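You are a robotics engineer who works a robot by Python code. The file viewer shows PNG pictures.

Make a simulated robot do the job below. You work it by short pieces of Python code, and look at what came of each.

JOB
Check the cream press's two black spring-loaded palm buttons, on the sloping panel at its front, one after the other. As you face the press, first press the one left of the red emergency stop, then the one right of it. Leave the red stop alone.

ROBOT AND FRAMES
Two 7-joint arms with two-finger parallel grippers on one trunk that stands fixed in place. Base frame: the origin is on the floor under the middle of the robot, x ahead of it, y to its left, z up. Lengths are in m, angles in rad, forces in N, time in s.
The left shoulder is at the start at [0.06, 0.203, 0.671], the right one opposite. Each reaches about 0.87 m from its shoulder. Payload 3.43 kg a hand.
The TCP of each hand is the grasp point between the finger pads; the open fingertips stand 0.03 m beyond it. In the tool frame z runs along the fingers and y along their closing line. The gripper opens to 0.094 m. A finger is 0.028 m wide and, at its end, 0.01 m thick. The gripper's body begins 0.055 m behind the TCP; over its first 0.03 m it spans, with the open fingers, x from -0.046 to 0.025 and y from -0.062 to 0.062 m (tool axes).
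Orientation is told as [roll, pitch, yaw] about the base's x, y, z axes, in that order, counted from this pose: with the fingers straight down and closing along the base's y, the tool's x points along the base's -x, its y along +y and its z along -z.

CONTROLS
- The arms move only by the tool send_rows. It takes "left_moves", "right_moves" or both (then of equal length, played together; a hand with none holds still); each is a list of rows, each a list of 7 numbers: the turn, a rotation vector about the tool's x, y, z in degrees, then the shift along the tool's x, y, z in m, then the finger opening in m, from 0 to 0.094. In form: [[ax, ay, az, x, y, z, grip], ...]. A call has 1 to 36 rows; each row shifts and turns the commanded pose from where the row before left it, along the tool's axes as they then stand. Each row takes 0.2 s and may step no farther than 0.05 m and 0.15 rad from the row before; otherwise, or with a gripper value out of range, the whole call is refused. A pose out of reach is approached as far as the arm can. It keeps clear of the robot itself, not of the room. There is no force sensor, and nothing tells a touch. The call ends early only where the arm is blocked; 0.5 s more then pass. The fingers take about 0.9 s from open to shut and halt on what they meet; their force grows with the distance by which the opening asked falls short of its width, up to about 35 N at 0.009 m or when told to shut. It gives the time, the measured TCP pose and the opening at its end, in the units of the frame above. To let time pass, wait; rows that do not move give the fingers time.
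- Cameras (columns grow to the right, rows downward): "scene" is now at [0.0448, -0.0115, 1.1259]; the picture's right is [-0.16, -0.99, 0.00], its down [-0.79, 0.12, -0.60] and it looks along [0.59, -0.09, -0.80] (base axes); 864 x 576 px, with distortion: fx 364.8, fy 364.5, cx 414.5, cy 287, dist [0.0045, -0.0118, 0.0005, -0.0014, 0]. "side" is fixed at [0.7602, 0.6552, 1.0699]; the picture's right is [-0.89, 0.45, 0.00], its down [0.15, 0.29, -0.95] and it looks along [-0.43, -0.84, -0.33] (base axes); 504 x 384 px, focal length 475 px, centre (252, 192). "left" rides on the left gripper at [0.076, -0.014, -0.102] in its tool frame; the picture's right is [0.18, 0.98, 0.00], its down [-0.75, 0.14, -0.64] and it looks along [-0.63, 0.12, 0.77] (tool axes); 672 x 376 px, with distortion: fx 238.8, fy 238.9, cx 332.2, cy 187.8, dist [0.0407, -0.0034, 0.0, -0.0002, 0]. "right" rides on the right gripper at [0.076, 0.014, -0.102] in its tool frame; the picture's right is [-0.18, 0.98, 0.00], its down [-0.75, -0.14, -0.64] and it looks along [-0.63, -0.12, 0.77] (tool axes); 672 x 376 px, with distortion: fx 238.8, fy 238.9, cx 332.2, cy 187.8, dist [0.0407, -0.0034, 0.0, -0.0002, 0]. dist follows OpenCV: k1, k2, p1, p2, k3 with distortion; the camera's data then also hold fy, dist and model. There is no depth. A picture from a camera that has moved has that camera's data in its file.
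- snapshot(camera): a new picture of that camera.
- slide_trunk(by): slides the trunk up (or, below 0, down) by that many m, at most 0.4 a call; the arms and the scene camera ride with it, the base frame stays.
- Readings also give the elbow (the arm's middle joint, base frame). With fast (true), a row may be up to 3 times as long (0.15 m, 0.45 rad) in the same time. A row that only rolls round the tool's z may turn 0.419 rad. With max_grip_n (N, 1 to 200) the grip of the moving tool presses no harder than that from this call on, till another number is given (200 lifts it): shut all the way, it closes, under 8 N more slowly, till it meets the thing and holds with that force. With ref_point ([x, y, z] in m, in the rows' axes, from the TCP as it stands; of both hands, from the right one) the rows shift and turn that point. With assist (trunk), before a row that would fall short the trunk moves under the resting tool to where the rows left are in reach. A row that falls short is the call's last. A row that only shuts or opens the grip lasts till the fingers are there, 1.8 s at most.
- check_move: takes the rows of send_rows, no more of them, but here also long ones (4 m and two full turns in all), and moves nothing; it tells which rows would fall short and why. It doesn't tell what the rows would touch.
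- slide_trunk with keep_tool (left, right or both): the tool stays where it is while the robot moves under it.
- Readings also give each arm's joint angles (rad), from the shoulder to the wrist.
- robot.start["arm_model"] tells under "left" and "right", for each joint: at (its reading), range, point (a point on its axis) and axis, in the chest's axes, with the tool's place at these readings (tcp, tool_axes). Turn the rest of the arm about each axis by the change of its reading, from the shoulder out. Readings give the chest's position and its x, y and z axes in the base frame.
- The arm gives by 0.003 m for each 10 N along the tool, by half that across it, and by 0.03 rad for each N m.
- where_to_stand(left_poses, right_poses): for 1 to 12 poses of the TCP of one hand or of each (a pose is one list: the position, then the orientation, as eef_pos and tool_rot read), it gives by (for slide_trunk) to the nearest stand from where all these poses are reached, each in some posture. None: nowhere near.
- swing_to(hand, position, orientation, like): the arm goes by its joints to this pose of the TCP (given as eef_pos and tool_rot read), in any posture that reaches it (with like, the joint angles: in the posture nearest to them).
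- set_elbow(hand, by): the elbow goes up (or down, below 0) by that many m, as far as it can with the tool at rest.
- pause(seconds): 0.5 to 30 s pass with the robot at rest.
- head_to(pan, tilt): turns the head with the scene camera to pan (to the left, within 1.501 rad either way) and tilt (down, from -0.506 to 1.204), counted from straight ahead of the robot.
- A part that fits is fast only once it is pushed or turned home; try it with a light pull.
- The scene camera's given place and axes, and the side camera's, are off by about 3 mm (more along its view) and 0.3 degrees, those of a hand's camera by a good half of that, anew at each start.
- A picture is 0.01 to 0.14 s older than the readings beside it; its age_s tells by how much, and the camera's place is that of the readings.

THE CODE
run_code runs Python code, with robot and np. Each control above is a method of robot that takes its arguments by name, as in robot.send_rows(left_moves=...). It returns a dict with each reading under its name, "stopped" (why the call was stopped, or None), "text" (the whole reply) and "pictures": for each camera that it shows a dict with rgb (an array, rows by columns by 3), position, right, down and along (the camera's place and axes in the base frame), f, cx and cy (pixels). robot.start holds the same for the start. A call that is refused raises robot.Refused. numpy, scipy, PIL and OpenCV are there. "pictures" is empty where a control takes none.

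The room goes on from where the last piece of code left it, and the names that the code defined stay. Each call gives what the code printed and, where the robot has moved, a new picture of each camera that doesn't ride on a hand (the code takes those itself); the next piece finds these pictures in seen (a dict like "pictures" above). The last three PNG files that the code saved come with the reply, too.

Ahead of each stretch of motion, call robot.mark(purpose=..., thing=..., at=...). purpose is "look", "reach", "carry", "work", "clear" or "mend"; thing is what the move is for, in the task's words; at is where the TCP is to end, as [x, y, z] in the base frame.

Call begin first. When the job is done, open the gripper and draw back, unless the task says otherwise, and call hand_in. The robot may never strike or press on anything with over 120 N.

Request:
begin()

```text
The code runs in /workdir/runs/start0.
clock: 0.0
left_eef_pos: [0.3354, 0.1825, 0.9505]
left_tool_rot: [-0.001, 0.003, 0.0]
left_opening: 0.0938
left_joint angles: [-0.456, -0.014, 0.14, 1.361, -0.312, 1.977, 0.497]
left_elbow: [0.0902, 0.3052, 1.0008]
right_eef_pos: [0.3387, -0.1746, 0.9462]
right_tool_rot: [0.001, 0.003, -0.001]
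right_opening: 0.0941
right_joint angles: [-0.286, -0.005, 0.314, 1.374, -0.309, 1.958, 0.51]
right_elbow: [0.0886, -0.3013, 0.9993]
trunk travel left (down, up): [-0.226, 0.024]
chest position: [0.0008, -0.0009, 0.6684]
chest axes: [[1.0, 0.0, -0.0014], [0.0, 1.0, 0.0], [0.0014, 0.0, 1.0]]
head pan, tilt: [-0.157, 0.927]
at 0 s; pictures: scene, side
```

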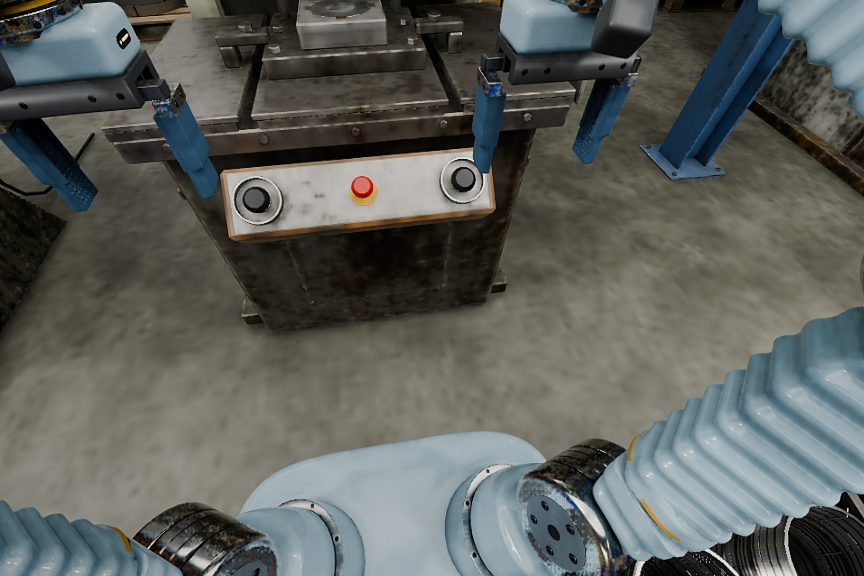

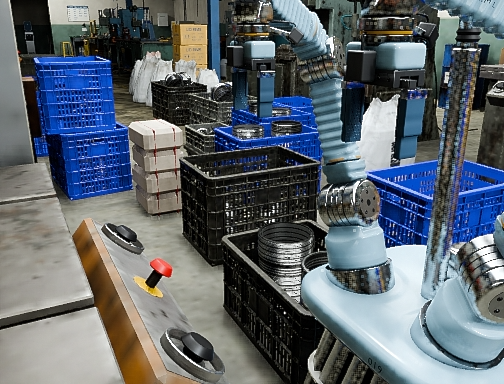

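```python
from PIL import Image
import cv2
print(robot.start.keys())
print(robot.start['text'] if 'text' in robot.start else '')
P={}
for c in ['scene','side','left','right']:
    r=robot.snapshot(camera=c)
    P[c]=r['pictures'][c]
    print(c,{k:v for k,v in P[c].items() if k!='rgb'})
Image.fromarray(P['left']['rgb']).resize((1344,752),Image.LANCZOS).save('l.png')
Image.fromarray(P['right']['rgb']).resize((1344,752),Image.LANCZOS).save('r.png')
Image.fromarray(P['scene']['rgb'][130:260,200:520]).resize((1600,650),Image.LANCZOS).save('s.png')
print(robot.start['arm_model'])
```

```text
dict_keys(['stopped', 'text', 'clock', 'left_eef_pos', 'left_tool_rot', 'left_opening', 'left_joint angles', 'left_elbow', 'right_eef_pos', 'right_tool_rot', 'right_opening', 'right_joint angles', 'right_elbow', 'trunk travel left (down, up)', 'chest position', 'chest axes', 'head pan, tilt', 'pictures', 'arm_model'])
clock: 0.0
left_eef_pos: [0.3354, 0.1825, 0.9505]
left_tool_rot: [-0.001, 0.003, 0.0]
left_opening: 0.0938
left_joint angles: [-0.456, -0.014, 0.14, 1.361, -0.312, 1.977, 0.497]
left_elbow: [0.0902, 0.3052, 1.0008]
right_eef_pos: [0.3387, -0.1746, 0.9462]
right_tool_rot: [0.001, 0.003, -0.001]
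right_opening: 0.0941
right_joint angles: [-0.286, -0.005, 0.314, 1.374, -0.309, 1.958, 0.51]
right_elbow: [0.0886, -0.3013, 0.9993]
trunk travel left (down, up): [-0.226, 0.024]
chest position: [0.0008, -0.0009, 0.6684]
chest axes: [[1.0, 0.0, -0.0014], [0.0, 1.0, 0.0], [0.0014, 0.0, 1.0]]
head pan, tilt: [-0.157, 0.927]
scene {'position': array([ 0.0448, -0.0115,  1.1259]), 'right': array([-1.558e-01, -9.878e-01,  2.000e-04]), 'down': array([-0.7904,  0.1245, -0.5998]), 'along': array([ 0.5925, -0.0936, -0.8001]), 'f': 364.8, 'cx': 414.5, 'cy': 287.0, 'fy': 364.5, 'dist': array([ 0.0045, -0.0118,  0.0005, -0.0014,  0.    ]), 'model': 'radial', 'age_s': 0.112}
side {'position': array([0.7602, 0.6552, 1.0699]), 'right': array([-0.892 ,  0.4519,  0.    ]), 'down': array([ 0.1474,  0.2909, -0.9453]), 'along': array([-0.4272, -0.8433, -0.3261]), 'f': 475.3, 'cx': 252.0, 'cy': 192.0, 'age_s': 0.111}
left {'position': array([0.2598, 0.1677, 1.0517]), 'right': array([-1.834e-01,  9.830e-01, -8.000e-04]), 'down': array([0.7539, 0.1412, 0.6416]), 'along': array([ 0.6308,  0.1171, -0.767 ]), 'f': 238.8, 'cx': 332.2, 'cy': 187.8, 'fy': 238.9, 'dist': array([ 0.0407, -0.0034,  0.    , -0.0002,  0.    ]), 'model': 'radial', 'age_s': 0.128}
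right {'position': array([ 0.2634, -0.16  ,  1.0497]), 'right': array([ 1.841e-01,  9.829e-01, -1.000e-04]), 'down': array([ 0.7543, -0.1412,  0.6411]), 'along': array([ 0.6301, -0.1181, -0.7674]), 'f': 238.8, 'cx': 332.2, 'cy': 187.8, 'fy': 238.9, 'dist': array([ 0.0407, -0.0034,  0.    , -0.0002,  0.    ]), 'model': 'radial', 'age_s': 0.133}
{'left': {'at': [-0.45571, -0.01449, 0.13945, 1.36066, -0.31259, 1.97833, 0.49655], 'range': [[-2.25147, 2.25147], [-1.46608, 2.05949], [-2.56563, 2.56563], [0.03491, 2.56563], [-2.86234, 2.86234], [-2.00713, 2.00713], [-3.00197, 3.00197]], 'point': [[0.0593, 0.1473, -0.1509], [0.0591, 0.2028, 0.0012], [0.0576, 0.2387, 0.0976], [0.0844, 0.3035, 0.3303], [0.1593, 0.2756, 0.4025], [0.333, 0.1814, 0.4882], [0.3332, 0.1814, 0.4182]], 'axis': [[-0.0013, 0.3429, 0.9394], [0.4405, 0.8435, -0.3073], [0.0143, -0.3488, -0.9371], [0.561, 0.7786, -0.2813], [-0.8065, 0.4374, -0.3978], [0.4764, 0.8792, 0.0009], [-0.0018, 0.0, 1.0]], 'slides': [False, False, False, False, False, False, False], 'tcp': [0.3334, 0.1814, 0.2832], 'tool_axes': [[-1.0, 0.0, -0.0018], [0.0, 1.0, 0.0], [0.0018, 0.0, -1.0]]}, 'right': {'at': [-0.28658, -0.00541, 0.31416, 1.37427, -0.3084, 1.95826, 0.51051], 'range': [[-2.25147, 2.25147], [-1.46608, 2.05949], [-2.56563, 2.56563], [0.03491, 2.56563], [-2.86234, 2.86234], [-2.00713, 2.00713], [-3.00197, 3.00197]], 'point': [[0.0593, -0.1473, -0.1509], [0.0591, -0.2028, 0.0011], [0.0584, -0.2383, 0.0978], [0.087, -0.3017, 0.3306], [0.1627, -0.272, 0.4013], [0.3366, -0.1746, 0.483], [0.3367, -0.1746, 0.413]], 'axis': [[0.0013, 0.3429, -0.9394], [-0.2832, 0.901, 0.3285], [-0.0064, -0.3443, 0.9388], [-0.5657, 0.7754, 0.2805], [0.8075, 0.4519, 0.3792], [-0.4883, 0.8727, -0.0004], [0.0014, 0.0004, -1.0]], 'slides': [False, False,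 False, False, False, False, False], 'tcp': [0.3369, -0.1745, 0.278], 'tool_axes': [[-1.0, 0.0004, -0.0014], [0.0004, 1.0, 0.0004], [0.0014, 0.0004, -1.0]]}}
at 0 s; pictures: l.png, r.png, s.png
```

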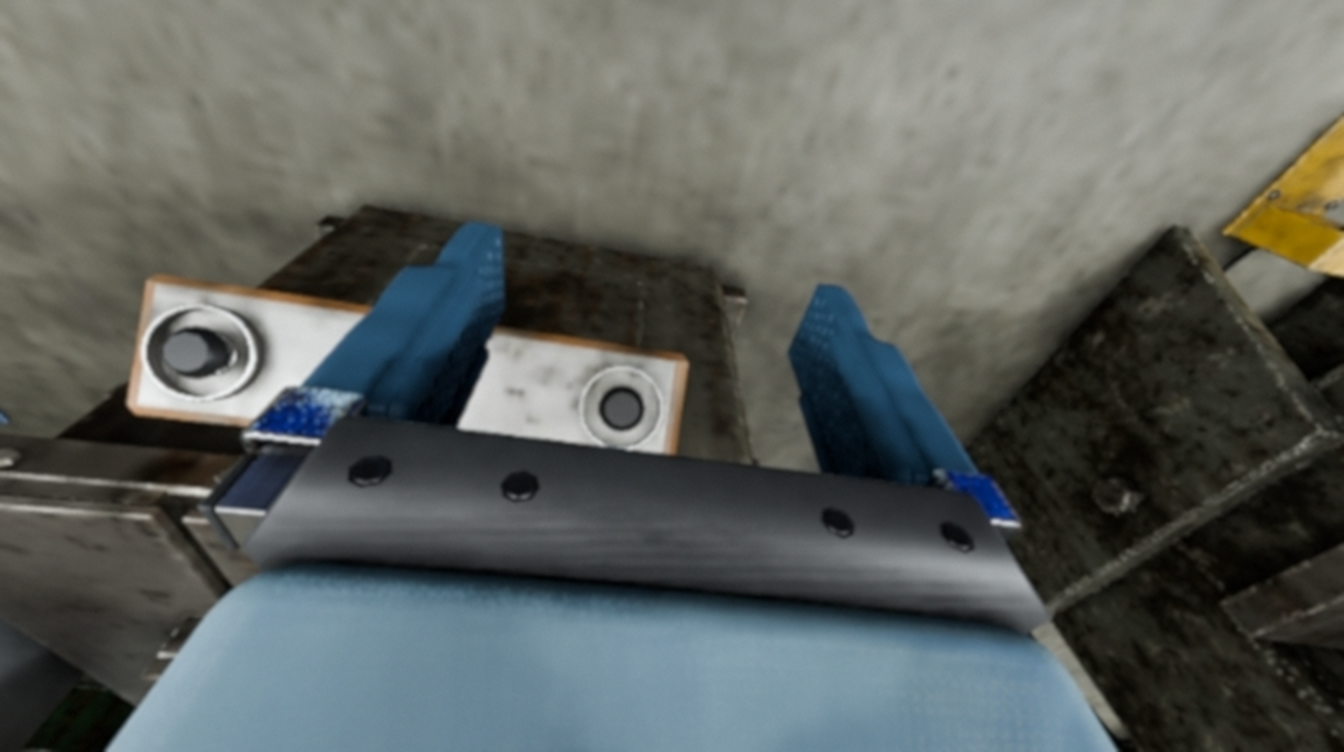

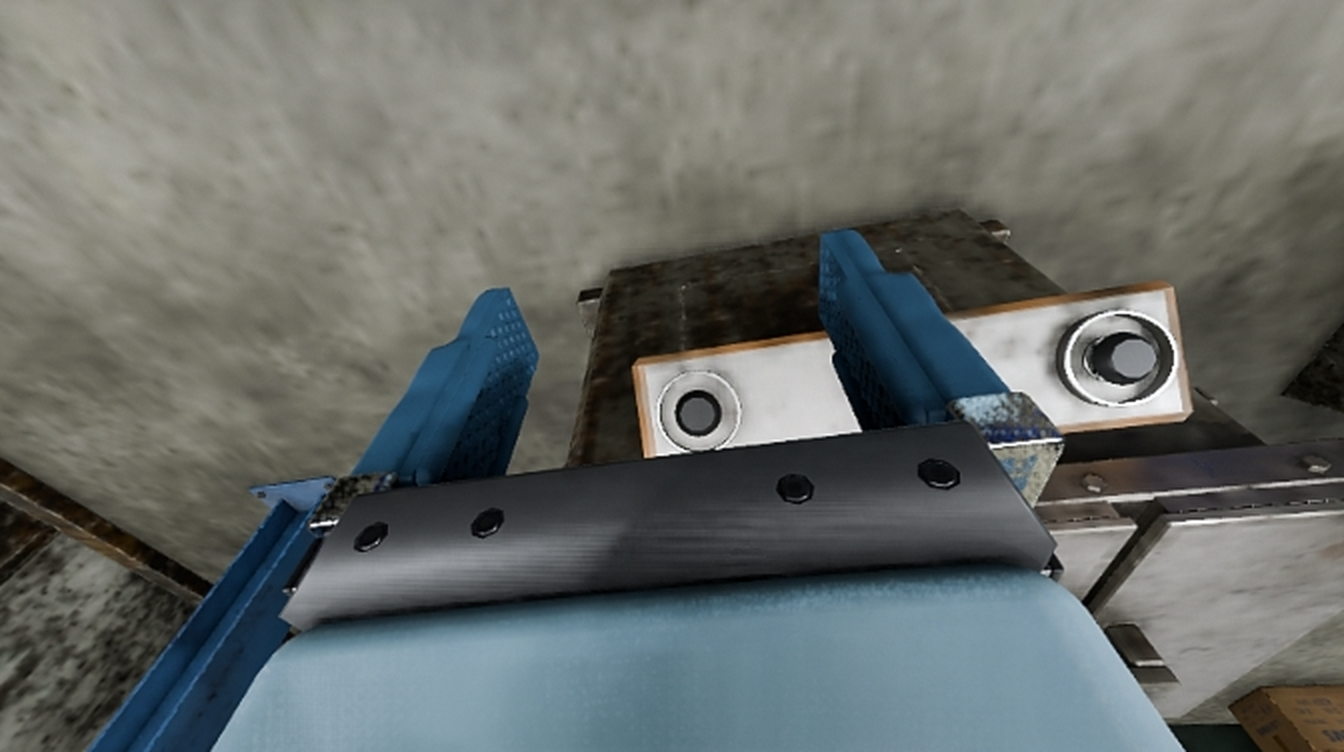

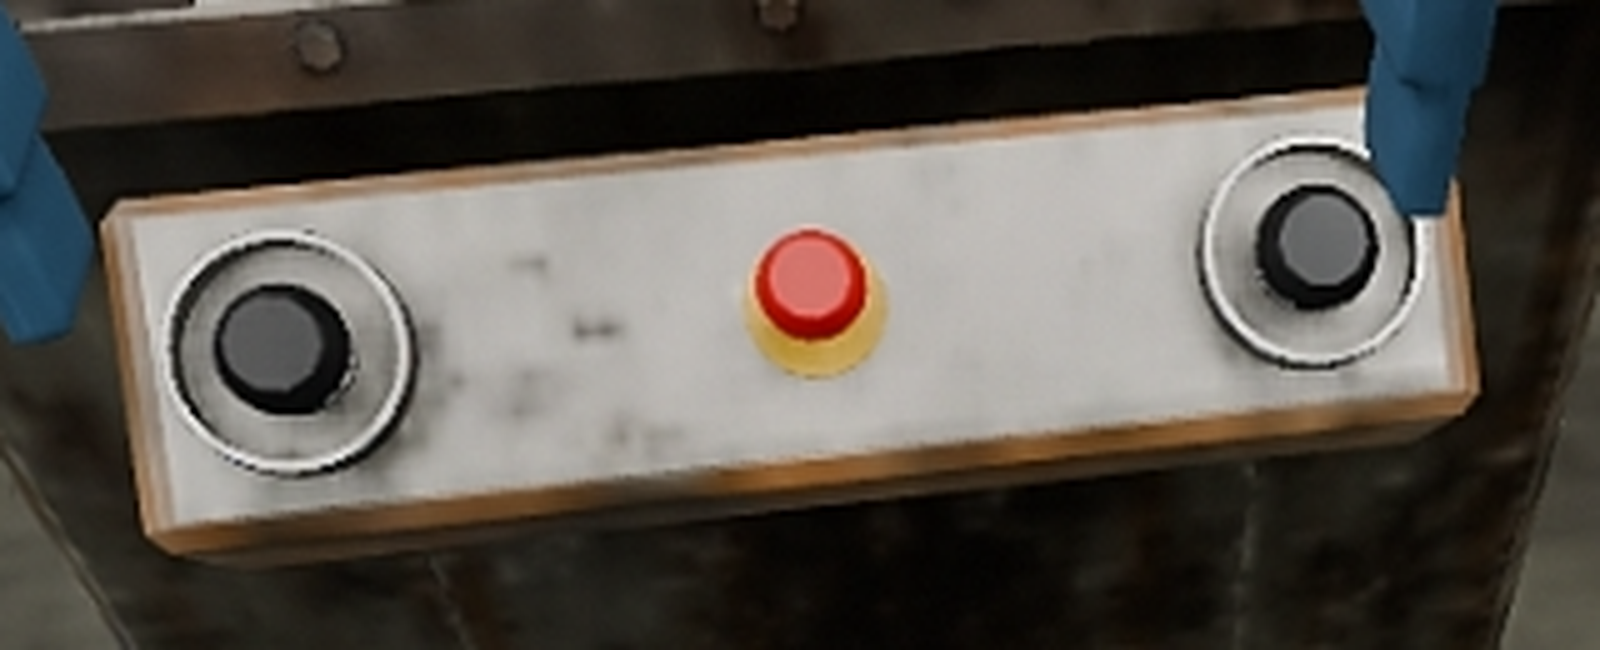

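```python
def crop(c,x0,y0,x1,y1,s,pp=None):
    pp=pp or P
    return Image.fromarray(pp[c]['rgb'][y0:y1,x0:x1]).resize(((x1-x0)*s,(y1-y0)*s),Image.BICUBIC)
crop('side',60,200,240,384,7).save('a.png')
im=Image.new('RGB',(1600,1600))
im.paste(crop('left',55,125,155,225,8),(0,0)); im.paste(crop('left',260,150,360,250,8),(800,0))
im.paste(crop('right',300,150,400,250,8),(0,800)); im.paste(crop('right',505,125,605,225,8),(800,800))
im.save('b.png')
im=Image.new('RGB',(1600,800))
im.paste(crop('scene',210,150,310,250,8),(0,0)); im.paste(crop('scene',410,130,510,230,8),(800,0))
im.save('c.png')
```

```text
at 0 s; pictures: a.png, b.png, c.png
```

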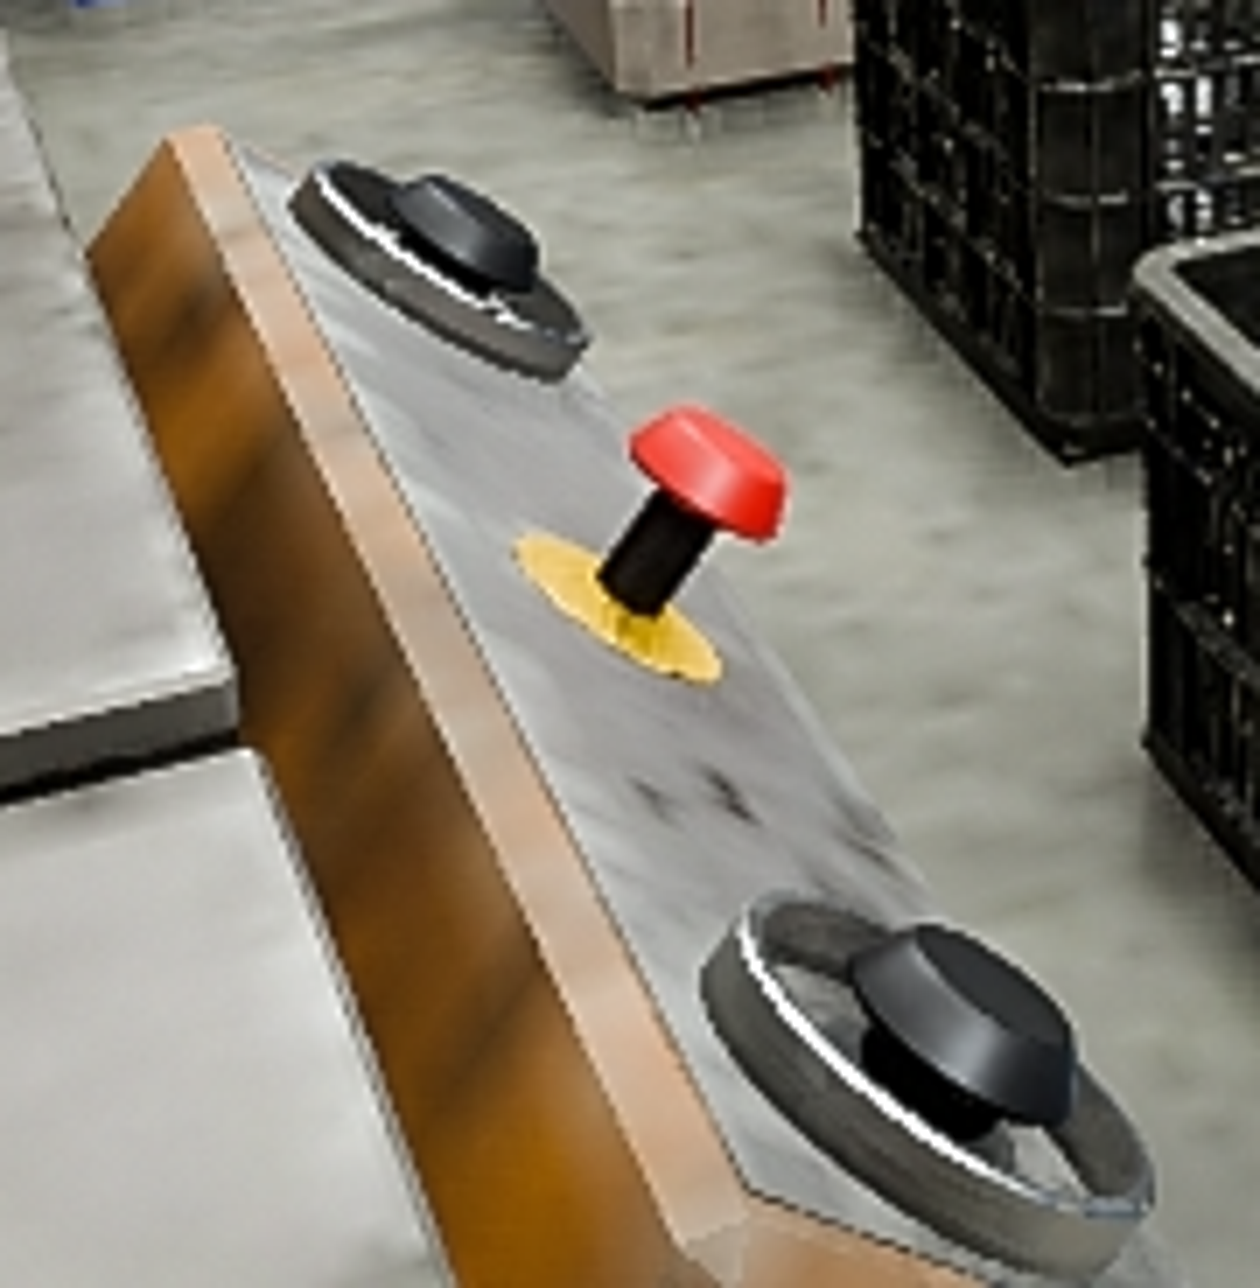

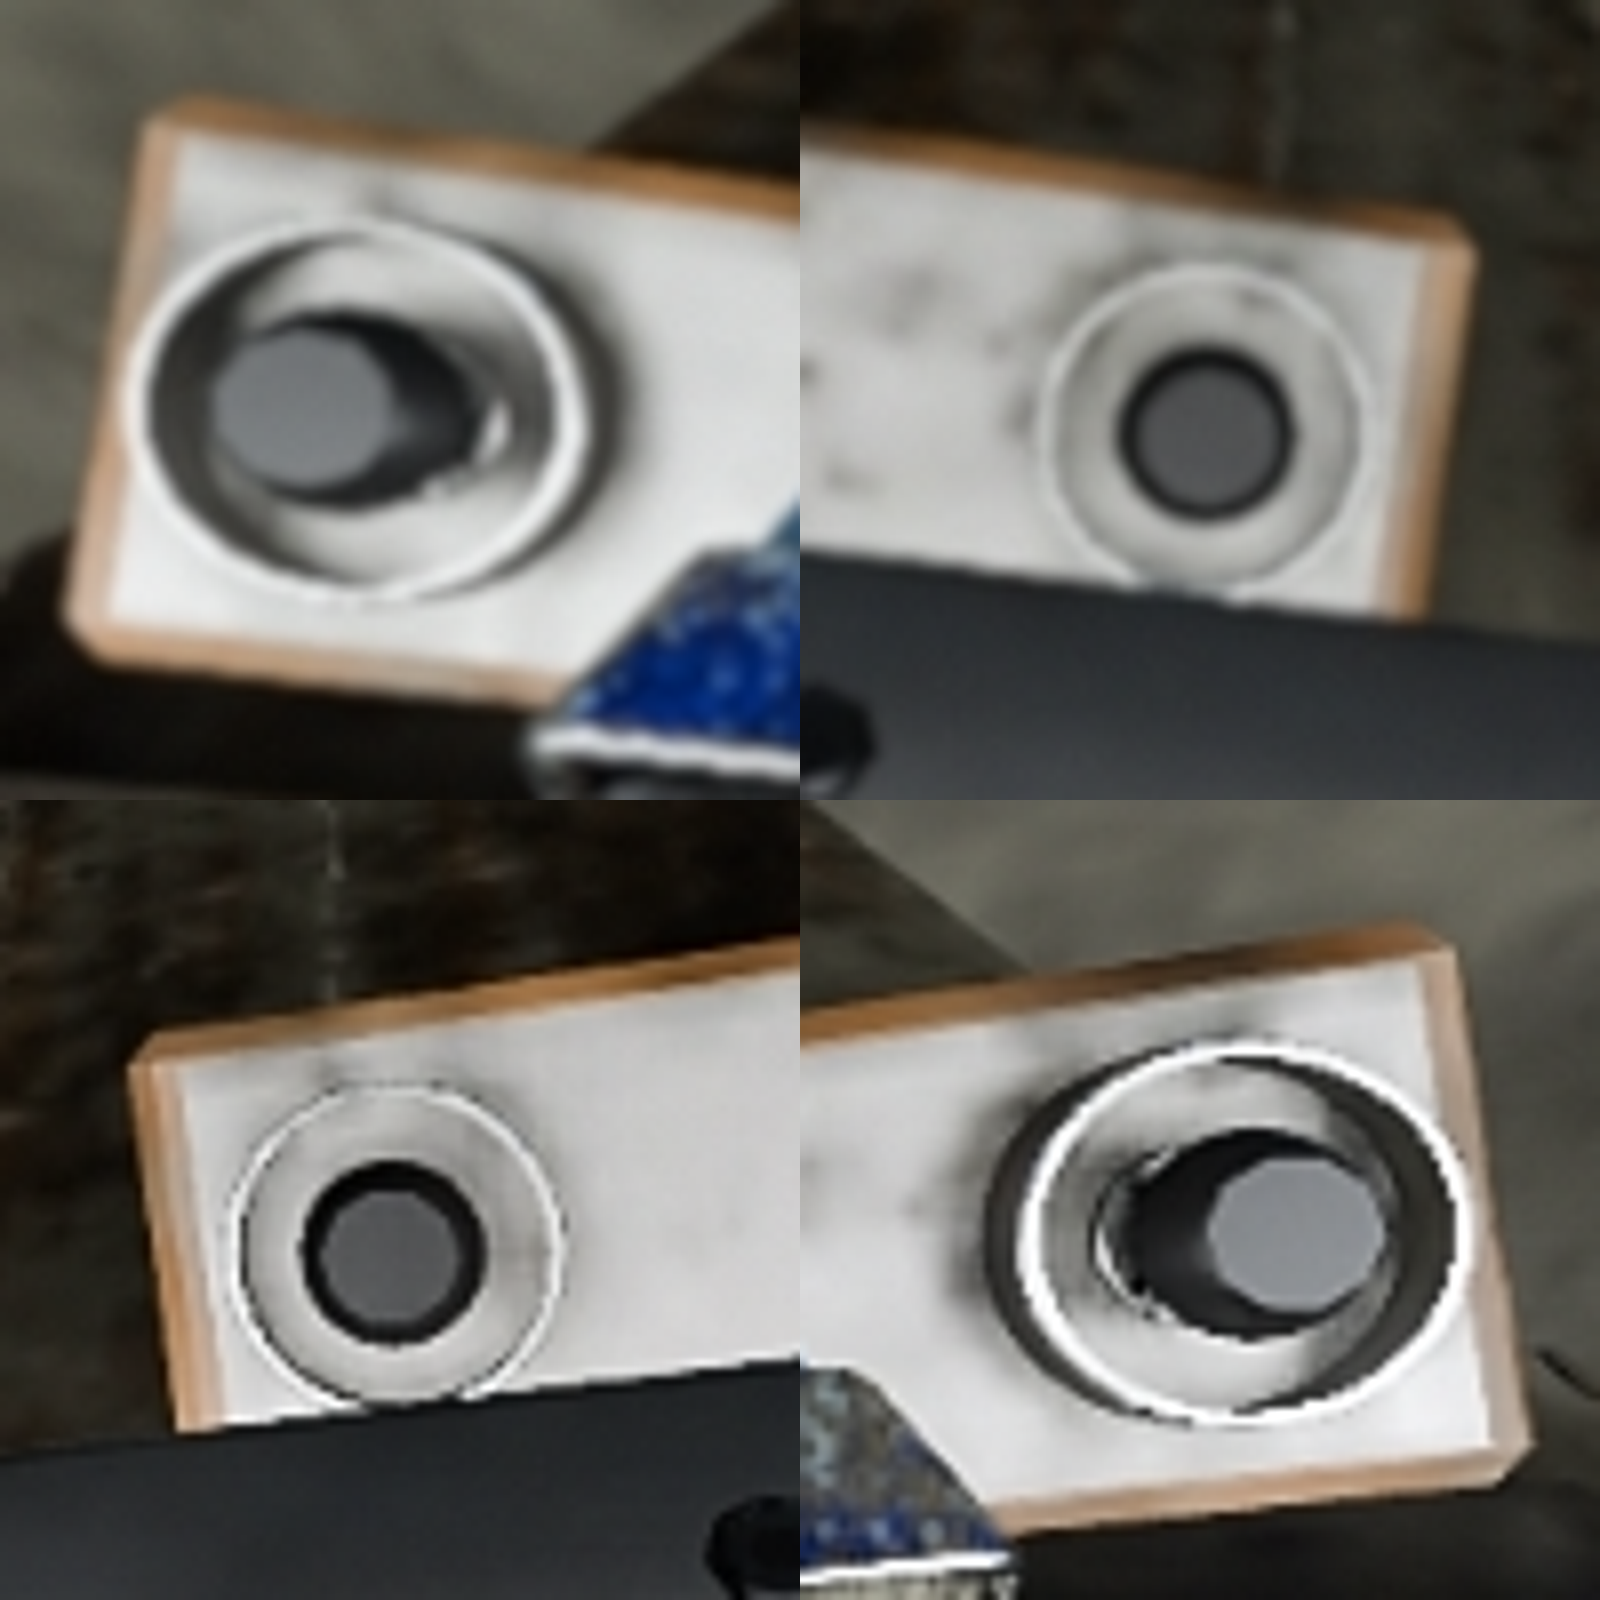

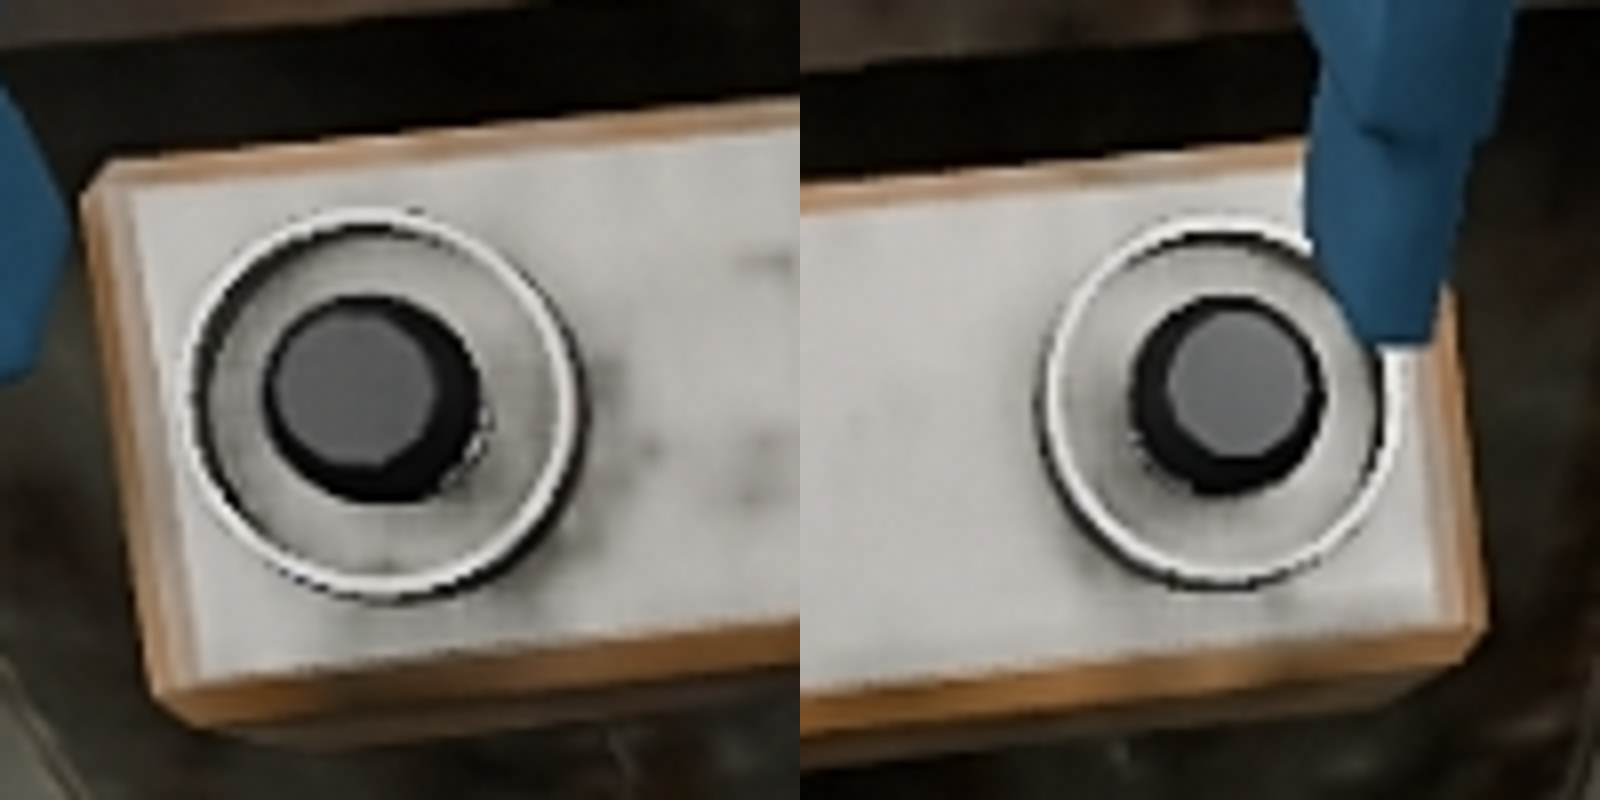

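```python
def ray(p,u,v):
    K=np.array([[p['f'],0,p['cx']],[0,p.get('fy',p['f']),p['cy']],[0,0,1]])
    d=np.array(p.get('dist',np.zeros(5)),float)
    x,y=cv2.undistortPoints(np.array([[[u,v]]],float),K,d)[0,0]
    r=p['right']*x+p['down']*y+p['along']
    return np.array(p['position']),r/np.linalg.norm(r)
def proj(p,X):
    d=np.array(X)-p['position']
    c=np.array([d@p['right'],d@p['down'],d@p['along']])
    K=np.array([[p['f'],0,p['cx']],[0,p.get('fy',p['f']),p['cy']],[0,0,1]])
    return cv2.projectPoints(c[None],np.zeros(3),np.zeros(3),K,np.array(p.get('dist',np.zeros(5)),float))[0][0,0]
def tri(obs,pp=None):
    pp=pp or P
    A=np.zeros((3,3));b=np.zeros(3)
    for c,(u,v) in obs:
        o,r=ray(pp[c] if isinstance(c,str) else c,u,v);M=np.eye(3)-np.outer(r,r);A+=M;b+=M@o
    X=np.linalg.solve(A,b)
    return X,[np.round(proj(pp[c] if isinstance(c,str) else c,X)-uv,1) for c,uv in obs]
def z(x0,y0,s,u,v): return (x0+u/s-0.5,y0+v/s-0.5)
obs={
'L':[('scene',z(210,150,8,355,388)),('left',z(260,150,8,1207-800,436)),('right',z(505,125,8,1296-800,1232-800)),('side',z(60,200,7,995,990))],
'R':[('scene',z(410,130,8,1238-800,381)),('left',z(55,125,8,303,407)),('right',z(300,150,8,391,1256-800)),('side',z(60,200,7,482,212))],
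'c_nearL':[('scene',z(210,150,8,203,677)),('left',z(260,150,8,1425-800,246)),('right',z(505,125,8,1413-800,965-800))],
'c_farL':[('scene',z(210,150,8,131,188)),('right',z(505,125,8,1490-800,1438-800)),('side',z(60,200,7,750,1190))],
'c_nearR':[('scene',z(410,130,8,1438-800,619)),('left',z(55,125,8,180,132)),('right',z(300,150,8,180,1070-800))],
'c_farR':[('left',z(55,125,8,108,622)),('side',z(60,200,7,228,140))],
'stop':[('scene',z(200,130,5,810,280)),('side',z(60,200,7,732,445))],
'stopbase':[('scene',z(200,130,5,815,310)),('side',z(60,200,7,618,608))],
}
X={}
for k,o in obs.items():
    X[k],e=tri(o);print(k,X[k].round(4),e)
    if len(o)>2:
        for i in range(len(o)):
            print('    w/o',o[i][0],tri(o[:i]+o[i+1:])[0].round(4))
C=np.array([X[k] for k in ['c_nearL','c_farL','c_nearR','c_farR']])
U,S,Vt=np.linalg.svd(C-C.mean(0));n=Vt[2]*np.sign(Vt[2][2]);print(n,S,np.degrees(np.arccos(n[2])))
for k in ['L','R','stop','stopbase']:print(k,(X[k]-C.mean(0))@n)
print(X['L']-X['R'])
```

```text
L [0.593  0.1878 0.7084] [array([-0.6, -1.1]), array([1.2, 0.7]), array([-2.6, -1.8]), array([-0.2, -1.4])]
    w/o scene [0.5933 0.1882 0.7091]
    w/o left [0.5939 0.1894 0.7085]
    w/o right [0.5928 0.1866 0.7062]
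    w/o side [0.5885 0.1855 0.7129]
R [ 0.5933 -0.1918  0.7084] [array([ 0.1, -0.9]), array([2.5, 1.2]), array([-1.3, -1.3]), array([ 0.6, -0.6])]
    w/o scene [ 0.5935 -0.1917  0.709 ]
    w/o left [ 0.5948 -0.1907  0.7079]
    w/o right [ 0.5931 -0.1937  0.7069]
    w/o side [ 0.5879 -0.1896  0.7134]
c_nearL [0.5647 0.236  0.6565] [array([-0.6, -1.5]), array([0.1, 0.9]), array([-1.2, -2.4])]
    w/o scene [0.564  0.2352 0.6595]
    w/o left [0.5679 0.2382 0.6544]
    w/o right [0.5651 0.2363 0.6526]
c_farL [0.652  0.2387 0.7238] [array([-1.3, -1.1]), array([-1.7, -1. ]), array([-0. , -0.5])]
    w/o scene [0.6529 0.2409 0.7253]
    w/o right [0.6515 0.2372 0.7218]
    w/o side [0.6478 0.2358 0.727 ]
c_nearR [ 0.5619 -0.2388  0.6593] [array([ 0. , -1.5]), array([0.7, 1.2]), array([-0.6, -2.2])]
    w/o scene [ 0.5612 -0.2377  0.6624]
    w/o left [ 0.5777 -0.2437  0.6435]
    w/o right [ 0.5586 -0.238   0.6593]
c_farR [ 0.6517 -0.2462  0.721 ] [array([ 1. , -0.8]), array([-0.5, -0.8])]
stop [ 0.5807 -0.0024  0.7208] [array([ 0.2, -0.6]), array([0.5, 0.5])]
stopbase [ 0.6087 -0.0025  0.6864] [array([ 0.3, -0.8]), array([0.7, 0.7])]
[-0.58893099  0.00181082  0.8081813 ] [0.47987691 0.10958625 0.00301352] 36.081381721429146
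L 0.02368509850376915
R 0.02287660531321957
stop 0.04065814241646223
stopbase -0.0036965210516201265
[-3.05868668e-04  3.79514943e-01 -7.28517393e-05]
at 0 s; pictures: none, as the robot has not moved
```

```python
from scipy.spatial.transform import Rotation as Rot, Slerp
from scipy.optimize import least_squares
# bundle adjustment with the cameras' stated errors as priors
cams=['scene','side','left','right']; keys=list(obs)
def adj(p,d):
    q=dict(p);R=Rot.from_rotvec(d[3:]);q['position']=p['position']+d[:3]
    for k in ['right','down','along']:q[k]=R.apply(p[k])
    return q
def res(x,off):
    r=[]
    cc={c:adj(P[c],x[6*i:6*i+6]) for i,c in enumerate(cams)}
    for i,c in enumerate(cams):
        s=1 if i<2 else 0.7
        r+=list(x[6*i:6*i+3]/(0.003*s))+list(x[6*i+3:6*i+6]/(0.005*s))
    for j,k in enumerate(keys):
        for c,uv in obs[k]: r+=list((proj(cc[c],x[24+3*j:27+3*j])-np.array(uv)-off)/0.4)
    return np.array(r)
for off in [0,0.5]:
    s=least_squares(res,np.r_[np.zeros(24),np.concatenate([X[k] for k in keys])],args=(off,))
    XB={k:s.x[24+3*j:27+3*j] for j,k in enumerate(keys)}
    print(off,s.cost,{k:v.round(4) for k,v in XB.items()}); print(s.x[:24].reshape(4,6).round(4))
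    C=np.array([XB[k] for k in ['c_nearL','c_farL','c_nearR','c_farR']])
    Vt=np.linalg.svd(C-C.mean(0))[2];nn=Vt[2]*np.sign(Vt[2][2]);print(nn,np.degrees(np.arccos(nn[2])),[(k,round((XB[k]-C.mean(0))@nn,4)) for k in ['L','R','stop','stopbase']])
R0=np.diag([-1.,1,-1])
def toR(rpy): return Rot.from_euler('xyz',rpy).as_matrix()@R0
def rows_from(p0,Ra,poses):
    rows=[];p=np.array(p0,float);R=Ra
    for q,Rq,g in poses:
        rows.append([*map(float,np.degrees(Rot.from_matrix(R.T@Rq).as_rotvec())),*map(float,R.T@(q-p)),float(g)])
        p,R=q,Rq
    return rows
def ease(N):
    t=np.arange(1,N+1)/N
    return 0.35*t+0.65*(1-np.cos(np.pi*t))/2
def path(p0,Ra,g0,p1,Rb,g1,N,ctrl=None,g_from=0,g_to=0.7):
    sl=Slerp([0,1],Rot.from_matrix([Ra,Rb]));out=[]
    p0=np.array(p0);p1=np.array(p1);c=(p0+p1)/2 if ctrl is None else np.array(ctrl)
    for i,s in enumerate(ease(N)):
        s=min(s,1);q=(1-s)**2*p0+2*s*(1-s)*c+s*s*p1
        g=g0+(g1-g0)*np.clip(((i+1)/N-g_from)/(g_to-g_from),0,1)
        out.append((q,sl(s).as_matrix(),g))
    return out
ang=np.radians(36); n=np.array([-np.sin(ang),0,np.cos(ang)]); Rp=toR([0,-ang,0]); print(Rp)
BL=XB['L'];BR=XB['R']
st=robot.start
pl=np.array(st['left_eef_pos']);Rl=toR(st['left_tool_rot'])
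pr=np.array(st['right_eef_pos']);Rr=toR(st['right_tool_rot'])
pre=BL+n*0.075
rowsL=rows_from(pl,Rl,path(pl,Rl,0.094,pre,Rp,0,9))
print(np.round(rowsL,3))
print(robot.check_move(left_moves=rowsL+[[0,0,0,0,0,0.065,0]])['text'])
rowsR=rows_from(pr,Rr,path(pr,Rr,0.094,BR+n*0.075,Rp,0,9))
print(robot.check_move(right_moves=rowsR+[[0,0,0,0,0,0.065,0]])['text'])
```

```text
0 12.475795014090428 {'L': array([0.5925, 0.1883, 0.7094]), 'R': array([ 0.5928, -0.1908,  0.7099]), 'c_nearL': array([0.568 , 0.2385, 0.6534]), 'c_farL': array([0.6508, 0.2377, 0.7246]), 'c_nearR': array([ 0.5665, -0.2406,  0.6551]), 'c_farR': array([ 0.6502, -0.2391,  0.7257]), 'stop': array([ 0.58  , -0.0016,  0.7241]), 'stopbase': array([ 0.608 , -0.0017,  0.6899])}
[[-0.0003 -0.0001  0.0022 -0.0002 -0.0018  0.0013]
 [-0.0007 -0.0009  0.0003 -0.0021 -0.0008 -0.0021]
 [ 0.0017  0.0012  0.      0.0018 -0.0013  0.0024]
 [-0.0012 -0.0007 -0.0013 -0.0015  0.0022 -0.0006]]
[-0.64842921  0.00373447  0.76126579] 40.42408507182585 [('L', np.float64(0.0263)), ('R', np.float64(0.0251)), ('stop', np.float64(0.045)), ('stopbase', np.float64(0.0008))]
0.5 12.71289252237421 {'L': array([0.5928, 0.1889, 0.71  ]), 'R': array([ 0.5929, -0.19  ,  0.7105]), 'c_nearL': array([0.5682, 0.2392, 0.654 ]), 'c_farL': array([0.651 , 0.2383, 0.7252]), 'c_nearR': array([ 0.5666, -0.2397,  0.6558]), 'c_farR': array([ 0.6503, -0.2383,  0.7263]), 'stop': array([ 0.5802, -0.001 ,  0.7247]), 'stopbase': array([ 0.6082, -0.0011,  0.6905])}
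[[ 0.0005  0.0005  0.0025  0.0005 -0.003   0.0022]
 [-0.0004 -0.0007  0.0006 -0.0033 -0.0008 -0.0014]
 [ 0.0017  0.0009 -0.0002  0.0016 -0.0011  0.0023]
 [-0.0017 -0.0008 -0.0013 -0.0011  0.0026 -0.0008]]
[-0.64815217  0.00381305  0.76150129] 40.40327211839282 [('L', np.float64(0.0263)), ('R', np.float64(0.0251)), ('stop', np.float64(0.0449)), ('stopbase', np.float64(0.0007))]
[[-0.80901699  0.          0.58778525]
 [ 0.          1.          0.        ]
 [-0.58778525  0.         -0.80901699]]
[[-3.000e-03 -2.116e+00  1.000e-03 -1.300e-02  0.000e+00  1.000e-02
   7.900e-02]
 [-5.000e-03 -3.448e+00  2.000e-03 -2.000e-02  1.000e-03  1.800e-02
   6.400e-02]
 [-7.000e-03 -4.534e+00  2.000e-03 -2.400e-02  1.000e-03  2.500e-02
   4.900e-02]
 [-8.000e-03 -5.243e+00  3.000e-03 -2.600e-02  1.000e-03  3.100e-02
   3.400e-02]
 [-8.000e-03 -5.489e+00  3.000e-03 -2.400e-02  1.000e-03  3.500e-02
   1.900e-02]
 [-8.000e-03 -5.243e+00  3.000e-03 -2.000e-02  1.000e-03  3.500e-02
   4.000e-03]
 [-7.000e-03 -4.534e+00  2.000e-03 -1.400e-02  1.000e-03  3.200e-02
   0.000e+00]
 [-5.000e-03 -3.448e+00  2.000e-03 -9.000e-03  1.000e-03  2.500e-02
   0.000e+00]
 [-3.000e-03 -2.116e+00  1.000e-03 -4.000e-03  0.000e+00  1.600e-02
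   0.000e+00]]
every row is in reach
every row is in reach
at 0 s; pictures: scene, side
```

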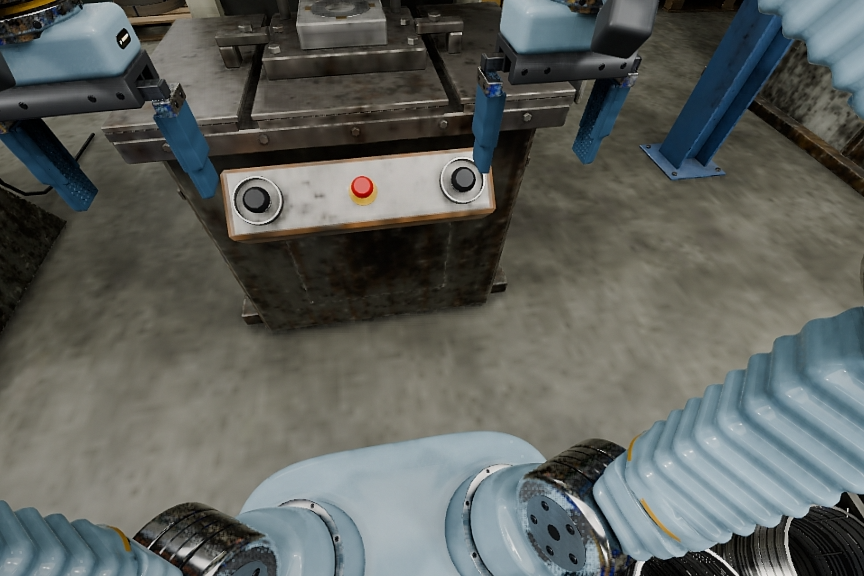

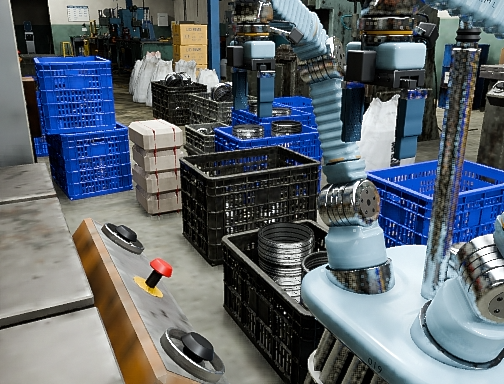

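```python
ang=np.radians(40); n=np.array([-np.sin(ang),0,np.cos(ang)]); Rp=toR([0,-ang,0])
BL=np.array([0.5927,0.1886,0.7097]);BR=np.array([0.5928,-0.1904,0.7102])
preL=BL+n*0.06
rowsL=rows_from(pl,Rl,path(pl,Rl,0.094,preL,Rp,0,9))
print(robot.check_move(left_moves=rowsL+[[0,0,0,0,0,0.05,0]])['text'])
robot.mark(purpose='reach',thing='left black palm button',at=preL.tolist())
r=robot.send_rows(left_moves=rowsL)
print(r['text'],preL)
Q={c:robot.snapshot(camera=c)['pictures'][c] for c in ['left','side','scene']}
Image.fromarray(Q['left']['rgb']).resize((1344,752),Image.LANCZOS).save('l.png')
crop('side',120,220,300,384,7,Q).save('a.png')
print(proj(Q['left'],BL))
```

```text
every row is in reach
clock: 3.1
left_eef_pos: [0.554, 0.189, 0.758]
left_tool_rot: [0.0, -0.697, 0.004]
left_opening: 0.0
left_joint angles: [-0.293, 0.113, -0.03, 1.925, -0.819, 0.611, 0.709]
left_elbow: [0.1338, 0.2991, 0.9938]
right_eef_pos: [0.3386, -0.1744, 0.9459]
right_tool_rot: [0.001, 0.003, -0.001]
right_opening: 0.0941
right_joint angles: [-0.286, -0.005, 0.314, 1.375, -0.307, 1.958, 0.511]
right_elbow: [0.0886, -0.3013, 0.9993]
left joints allow a turn about the tool's z of: [3.665, -2.269]
trunk travel left (down, up): [-0.226, 0.024]
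chest position: [0.001, -0.0009, 0.6684]
chest axes: [[1.0, 0.0, -0.0017], [0.0, 1.0, 0.0], [0.0017, 0.0, 1.0]]
head pan, tilt: [-0.157, 0.927] [0.55413274 0.1886     0.75566267]
[331.74838356 124.46529255]
at 3 s; pictures: scene, side, l.png, a.png
```

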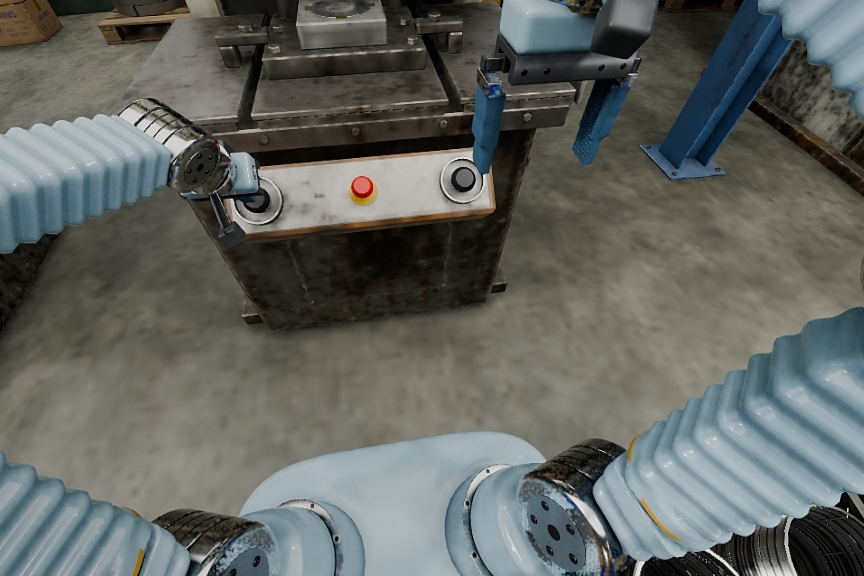

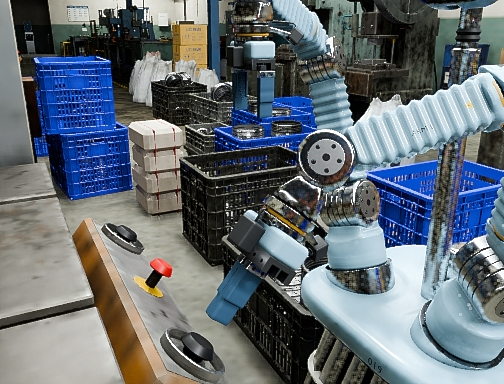

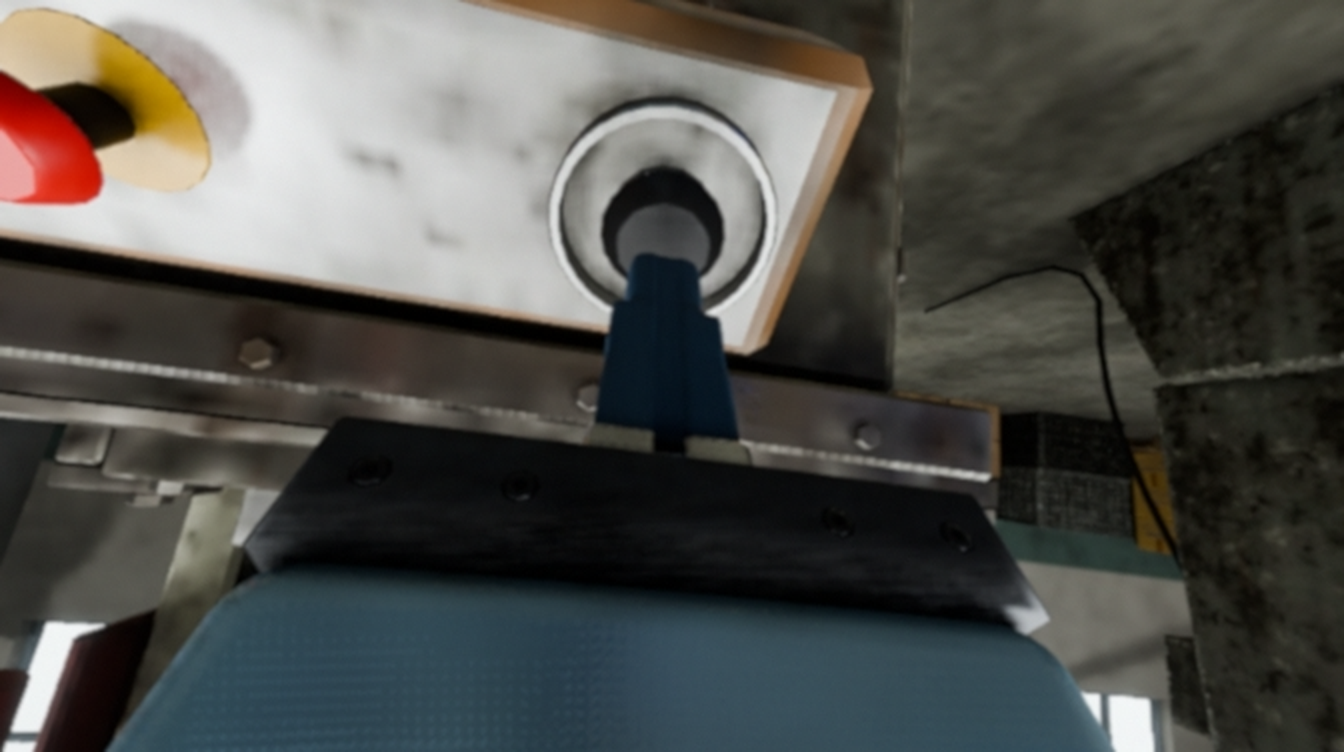

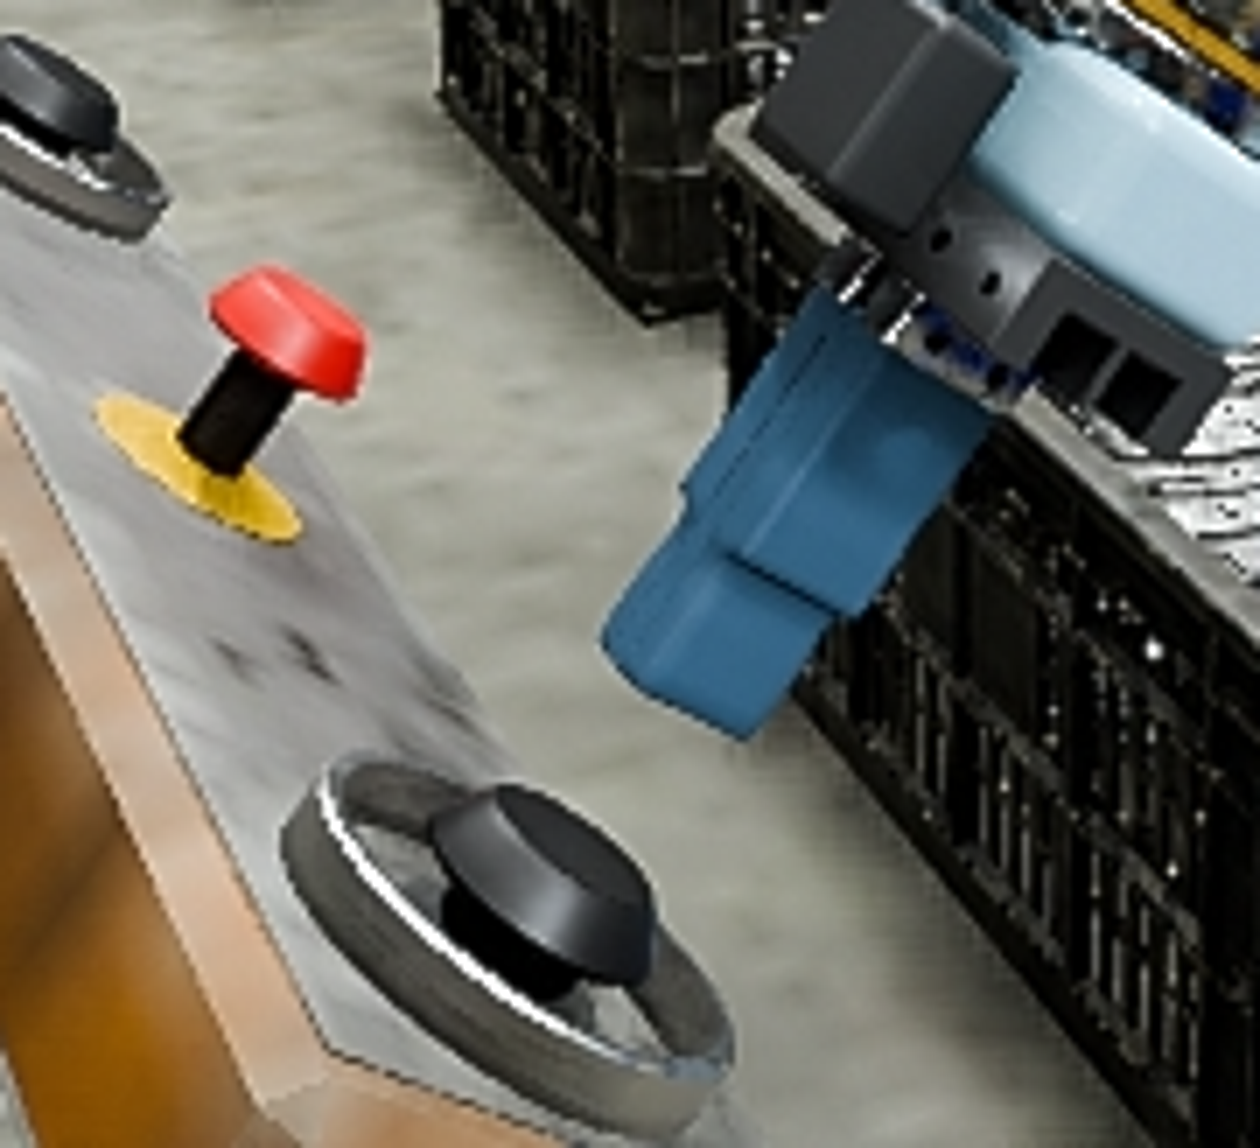

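```python
steps=[0.010,0.013,0.010,0.006,0.004,0.003]
cmdL=preL-n*sum(steps)
robot.mark(purpose='work',thing='left black palm button',at=cmdL.tolist())
r=robot.send_rows(left_moves=[[0,0,0,0,0,s,0] for s in steps])
print(r['text'],r['stopped'])
p=np.array(r['left_eef_pos']);print('tip depth',0.03-(p-BL)@n,'lag',(p-cmdL)@n)
Q2={c:robot.snapshot(camera=c)['pictures'][c] for c in ['left','side']}
im=Image.new('RGB',(1600,800));im.paste(crop('side',145,284,245,384,8,Q),(0,0));im.paste(crop('side',145,284,245,384,8,Q2),(800,0));im.save('a.png')
Image.fromarray(Q2['left']['rgb']).resize((1344,752),Image.LANCZOS).save('l.png')
```

```text
clock: 4.5
left_eef_pos: [0.5777, 0.1892, 0.729]
left_tool_rot: [0.002, -0.697, 0.004]
left_opening: 0.0
left_joint angles: [-0.274, 0.204, -0.058, 1.901, -0.866, 0.539, 0.747]
left_elbow: [0.1639, 0.2909, 0.9925]
right_eef_pos: [0.3381, -0.1743, 0.9455]
right_tool_rot: [0.001, 0.001, -0.001]
right_opening: 0.0941
right_joint angles: [-0.286, -0.005, 0.314, 1.377, -0.307, 1.957, 0.51]
right_elbow: [0.0899, -0.3054, 1.0008]
left joints allow a turn about the tool's z of: [3.84, -3.84]
trunk travel left (down, up): [-0.226, 0.024]
chest position: [-0.0007, -0.0009, 0.6697]
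chest axes: [[1.0, 0.0003, 0.001], [-0.0003, 1.0, 0.0], [-0.001, 0.0, 1.0]]
head pan, tilt: [-0.157, 0.927] None
tip depth 0.005573528102505637 lag 0.010426471897494443
at 5 s; pictures: scene, side, a.png, l.png
```

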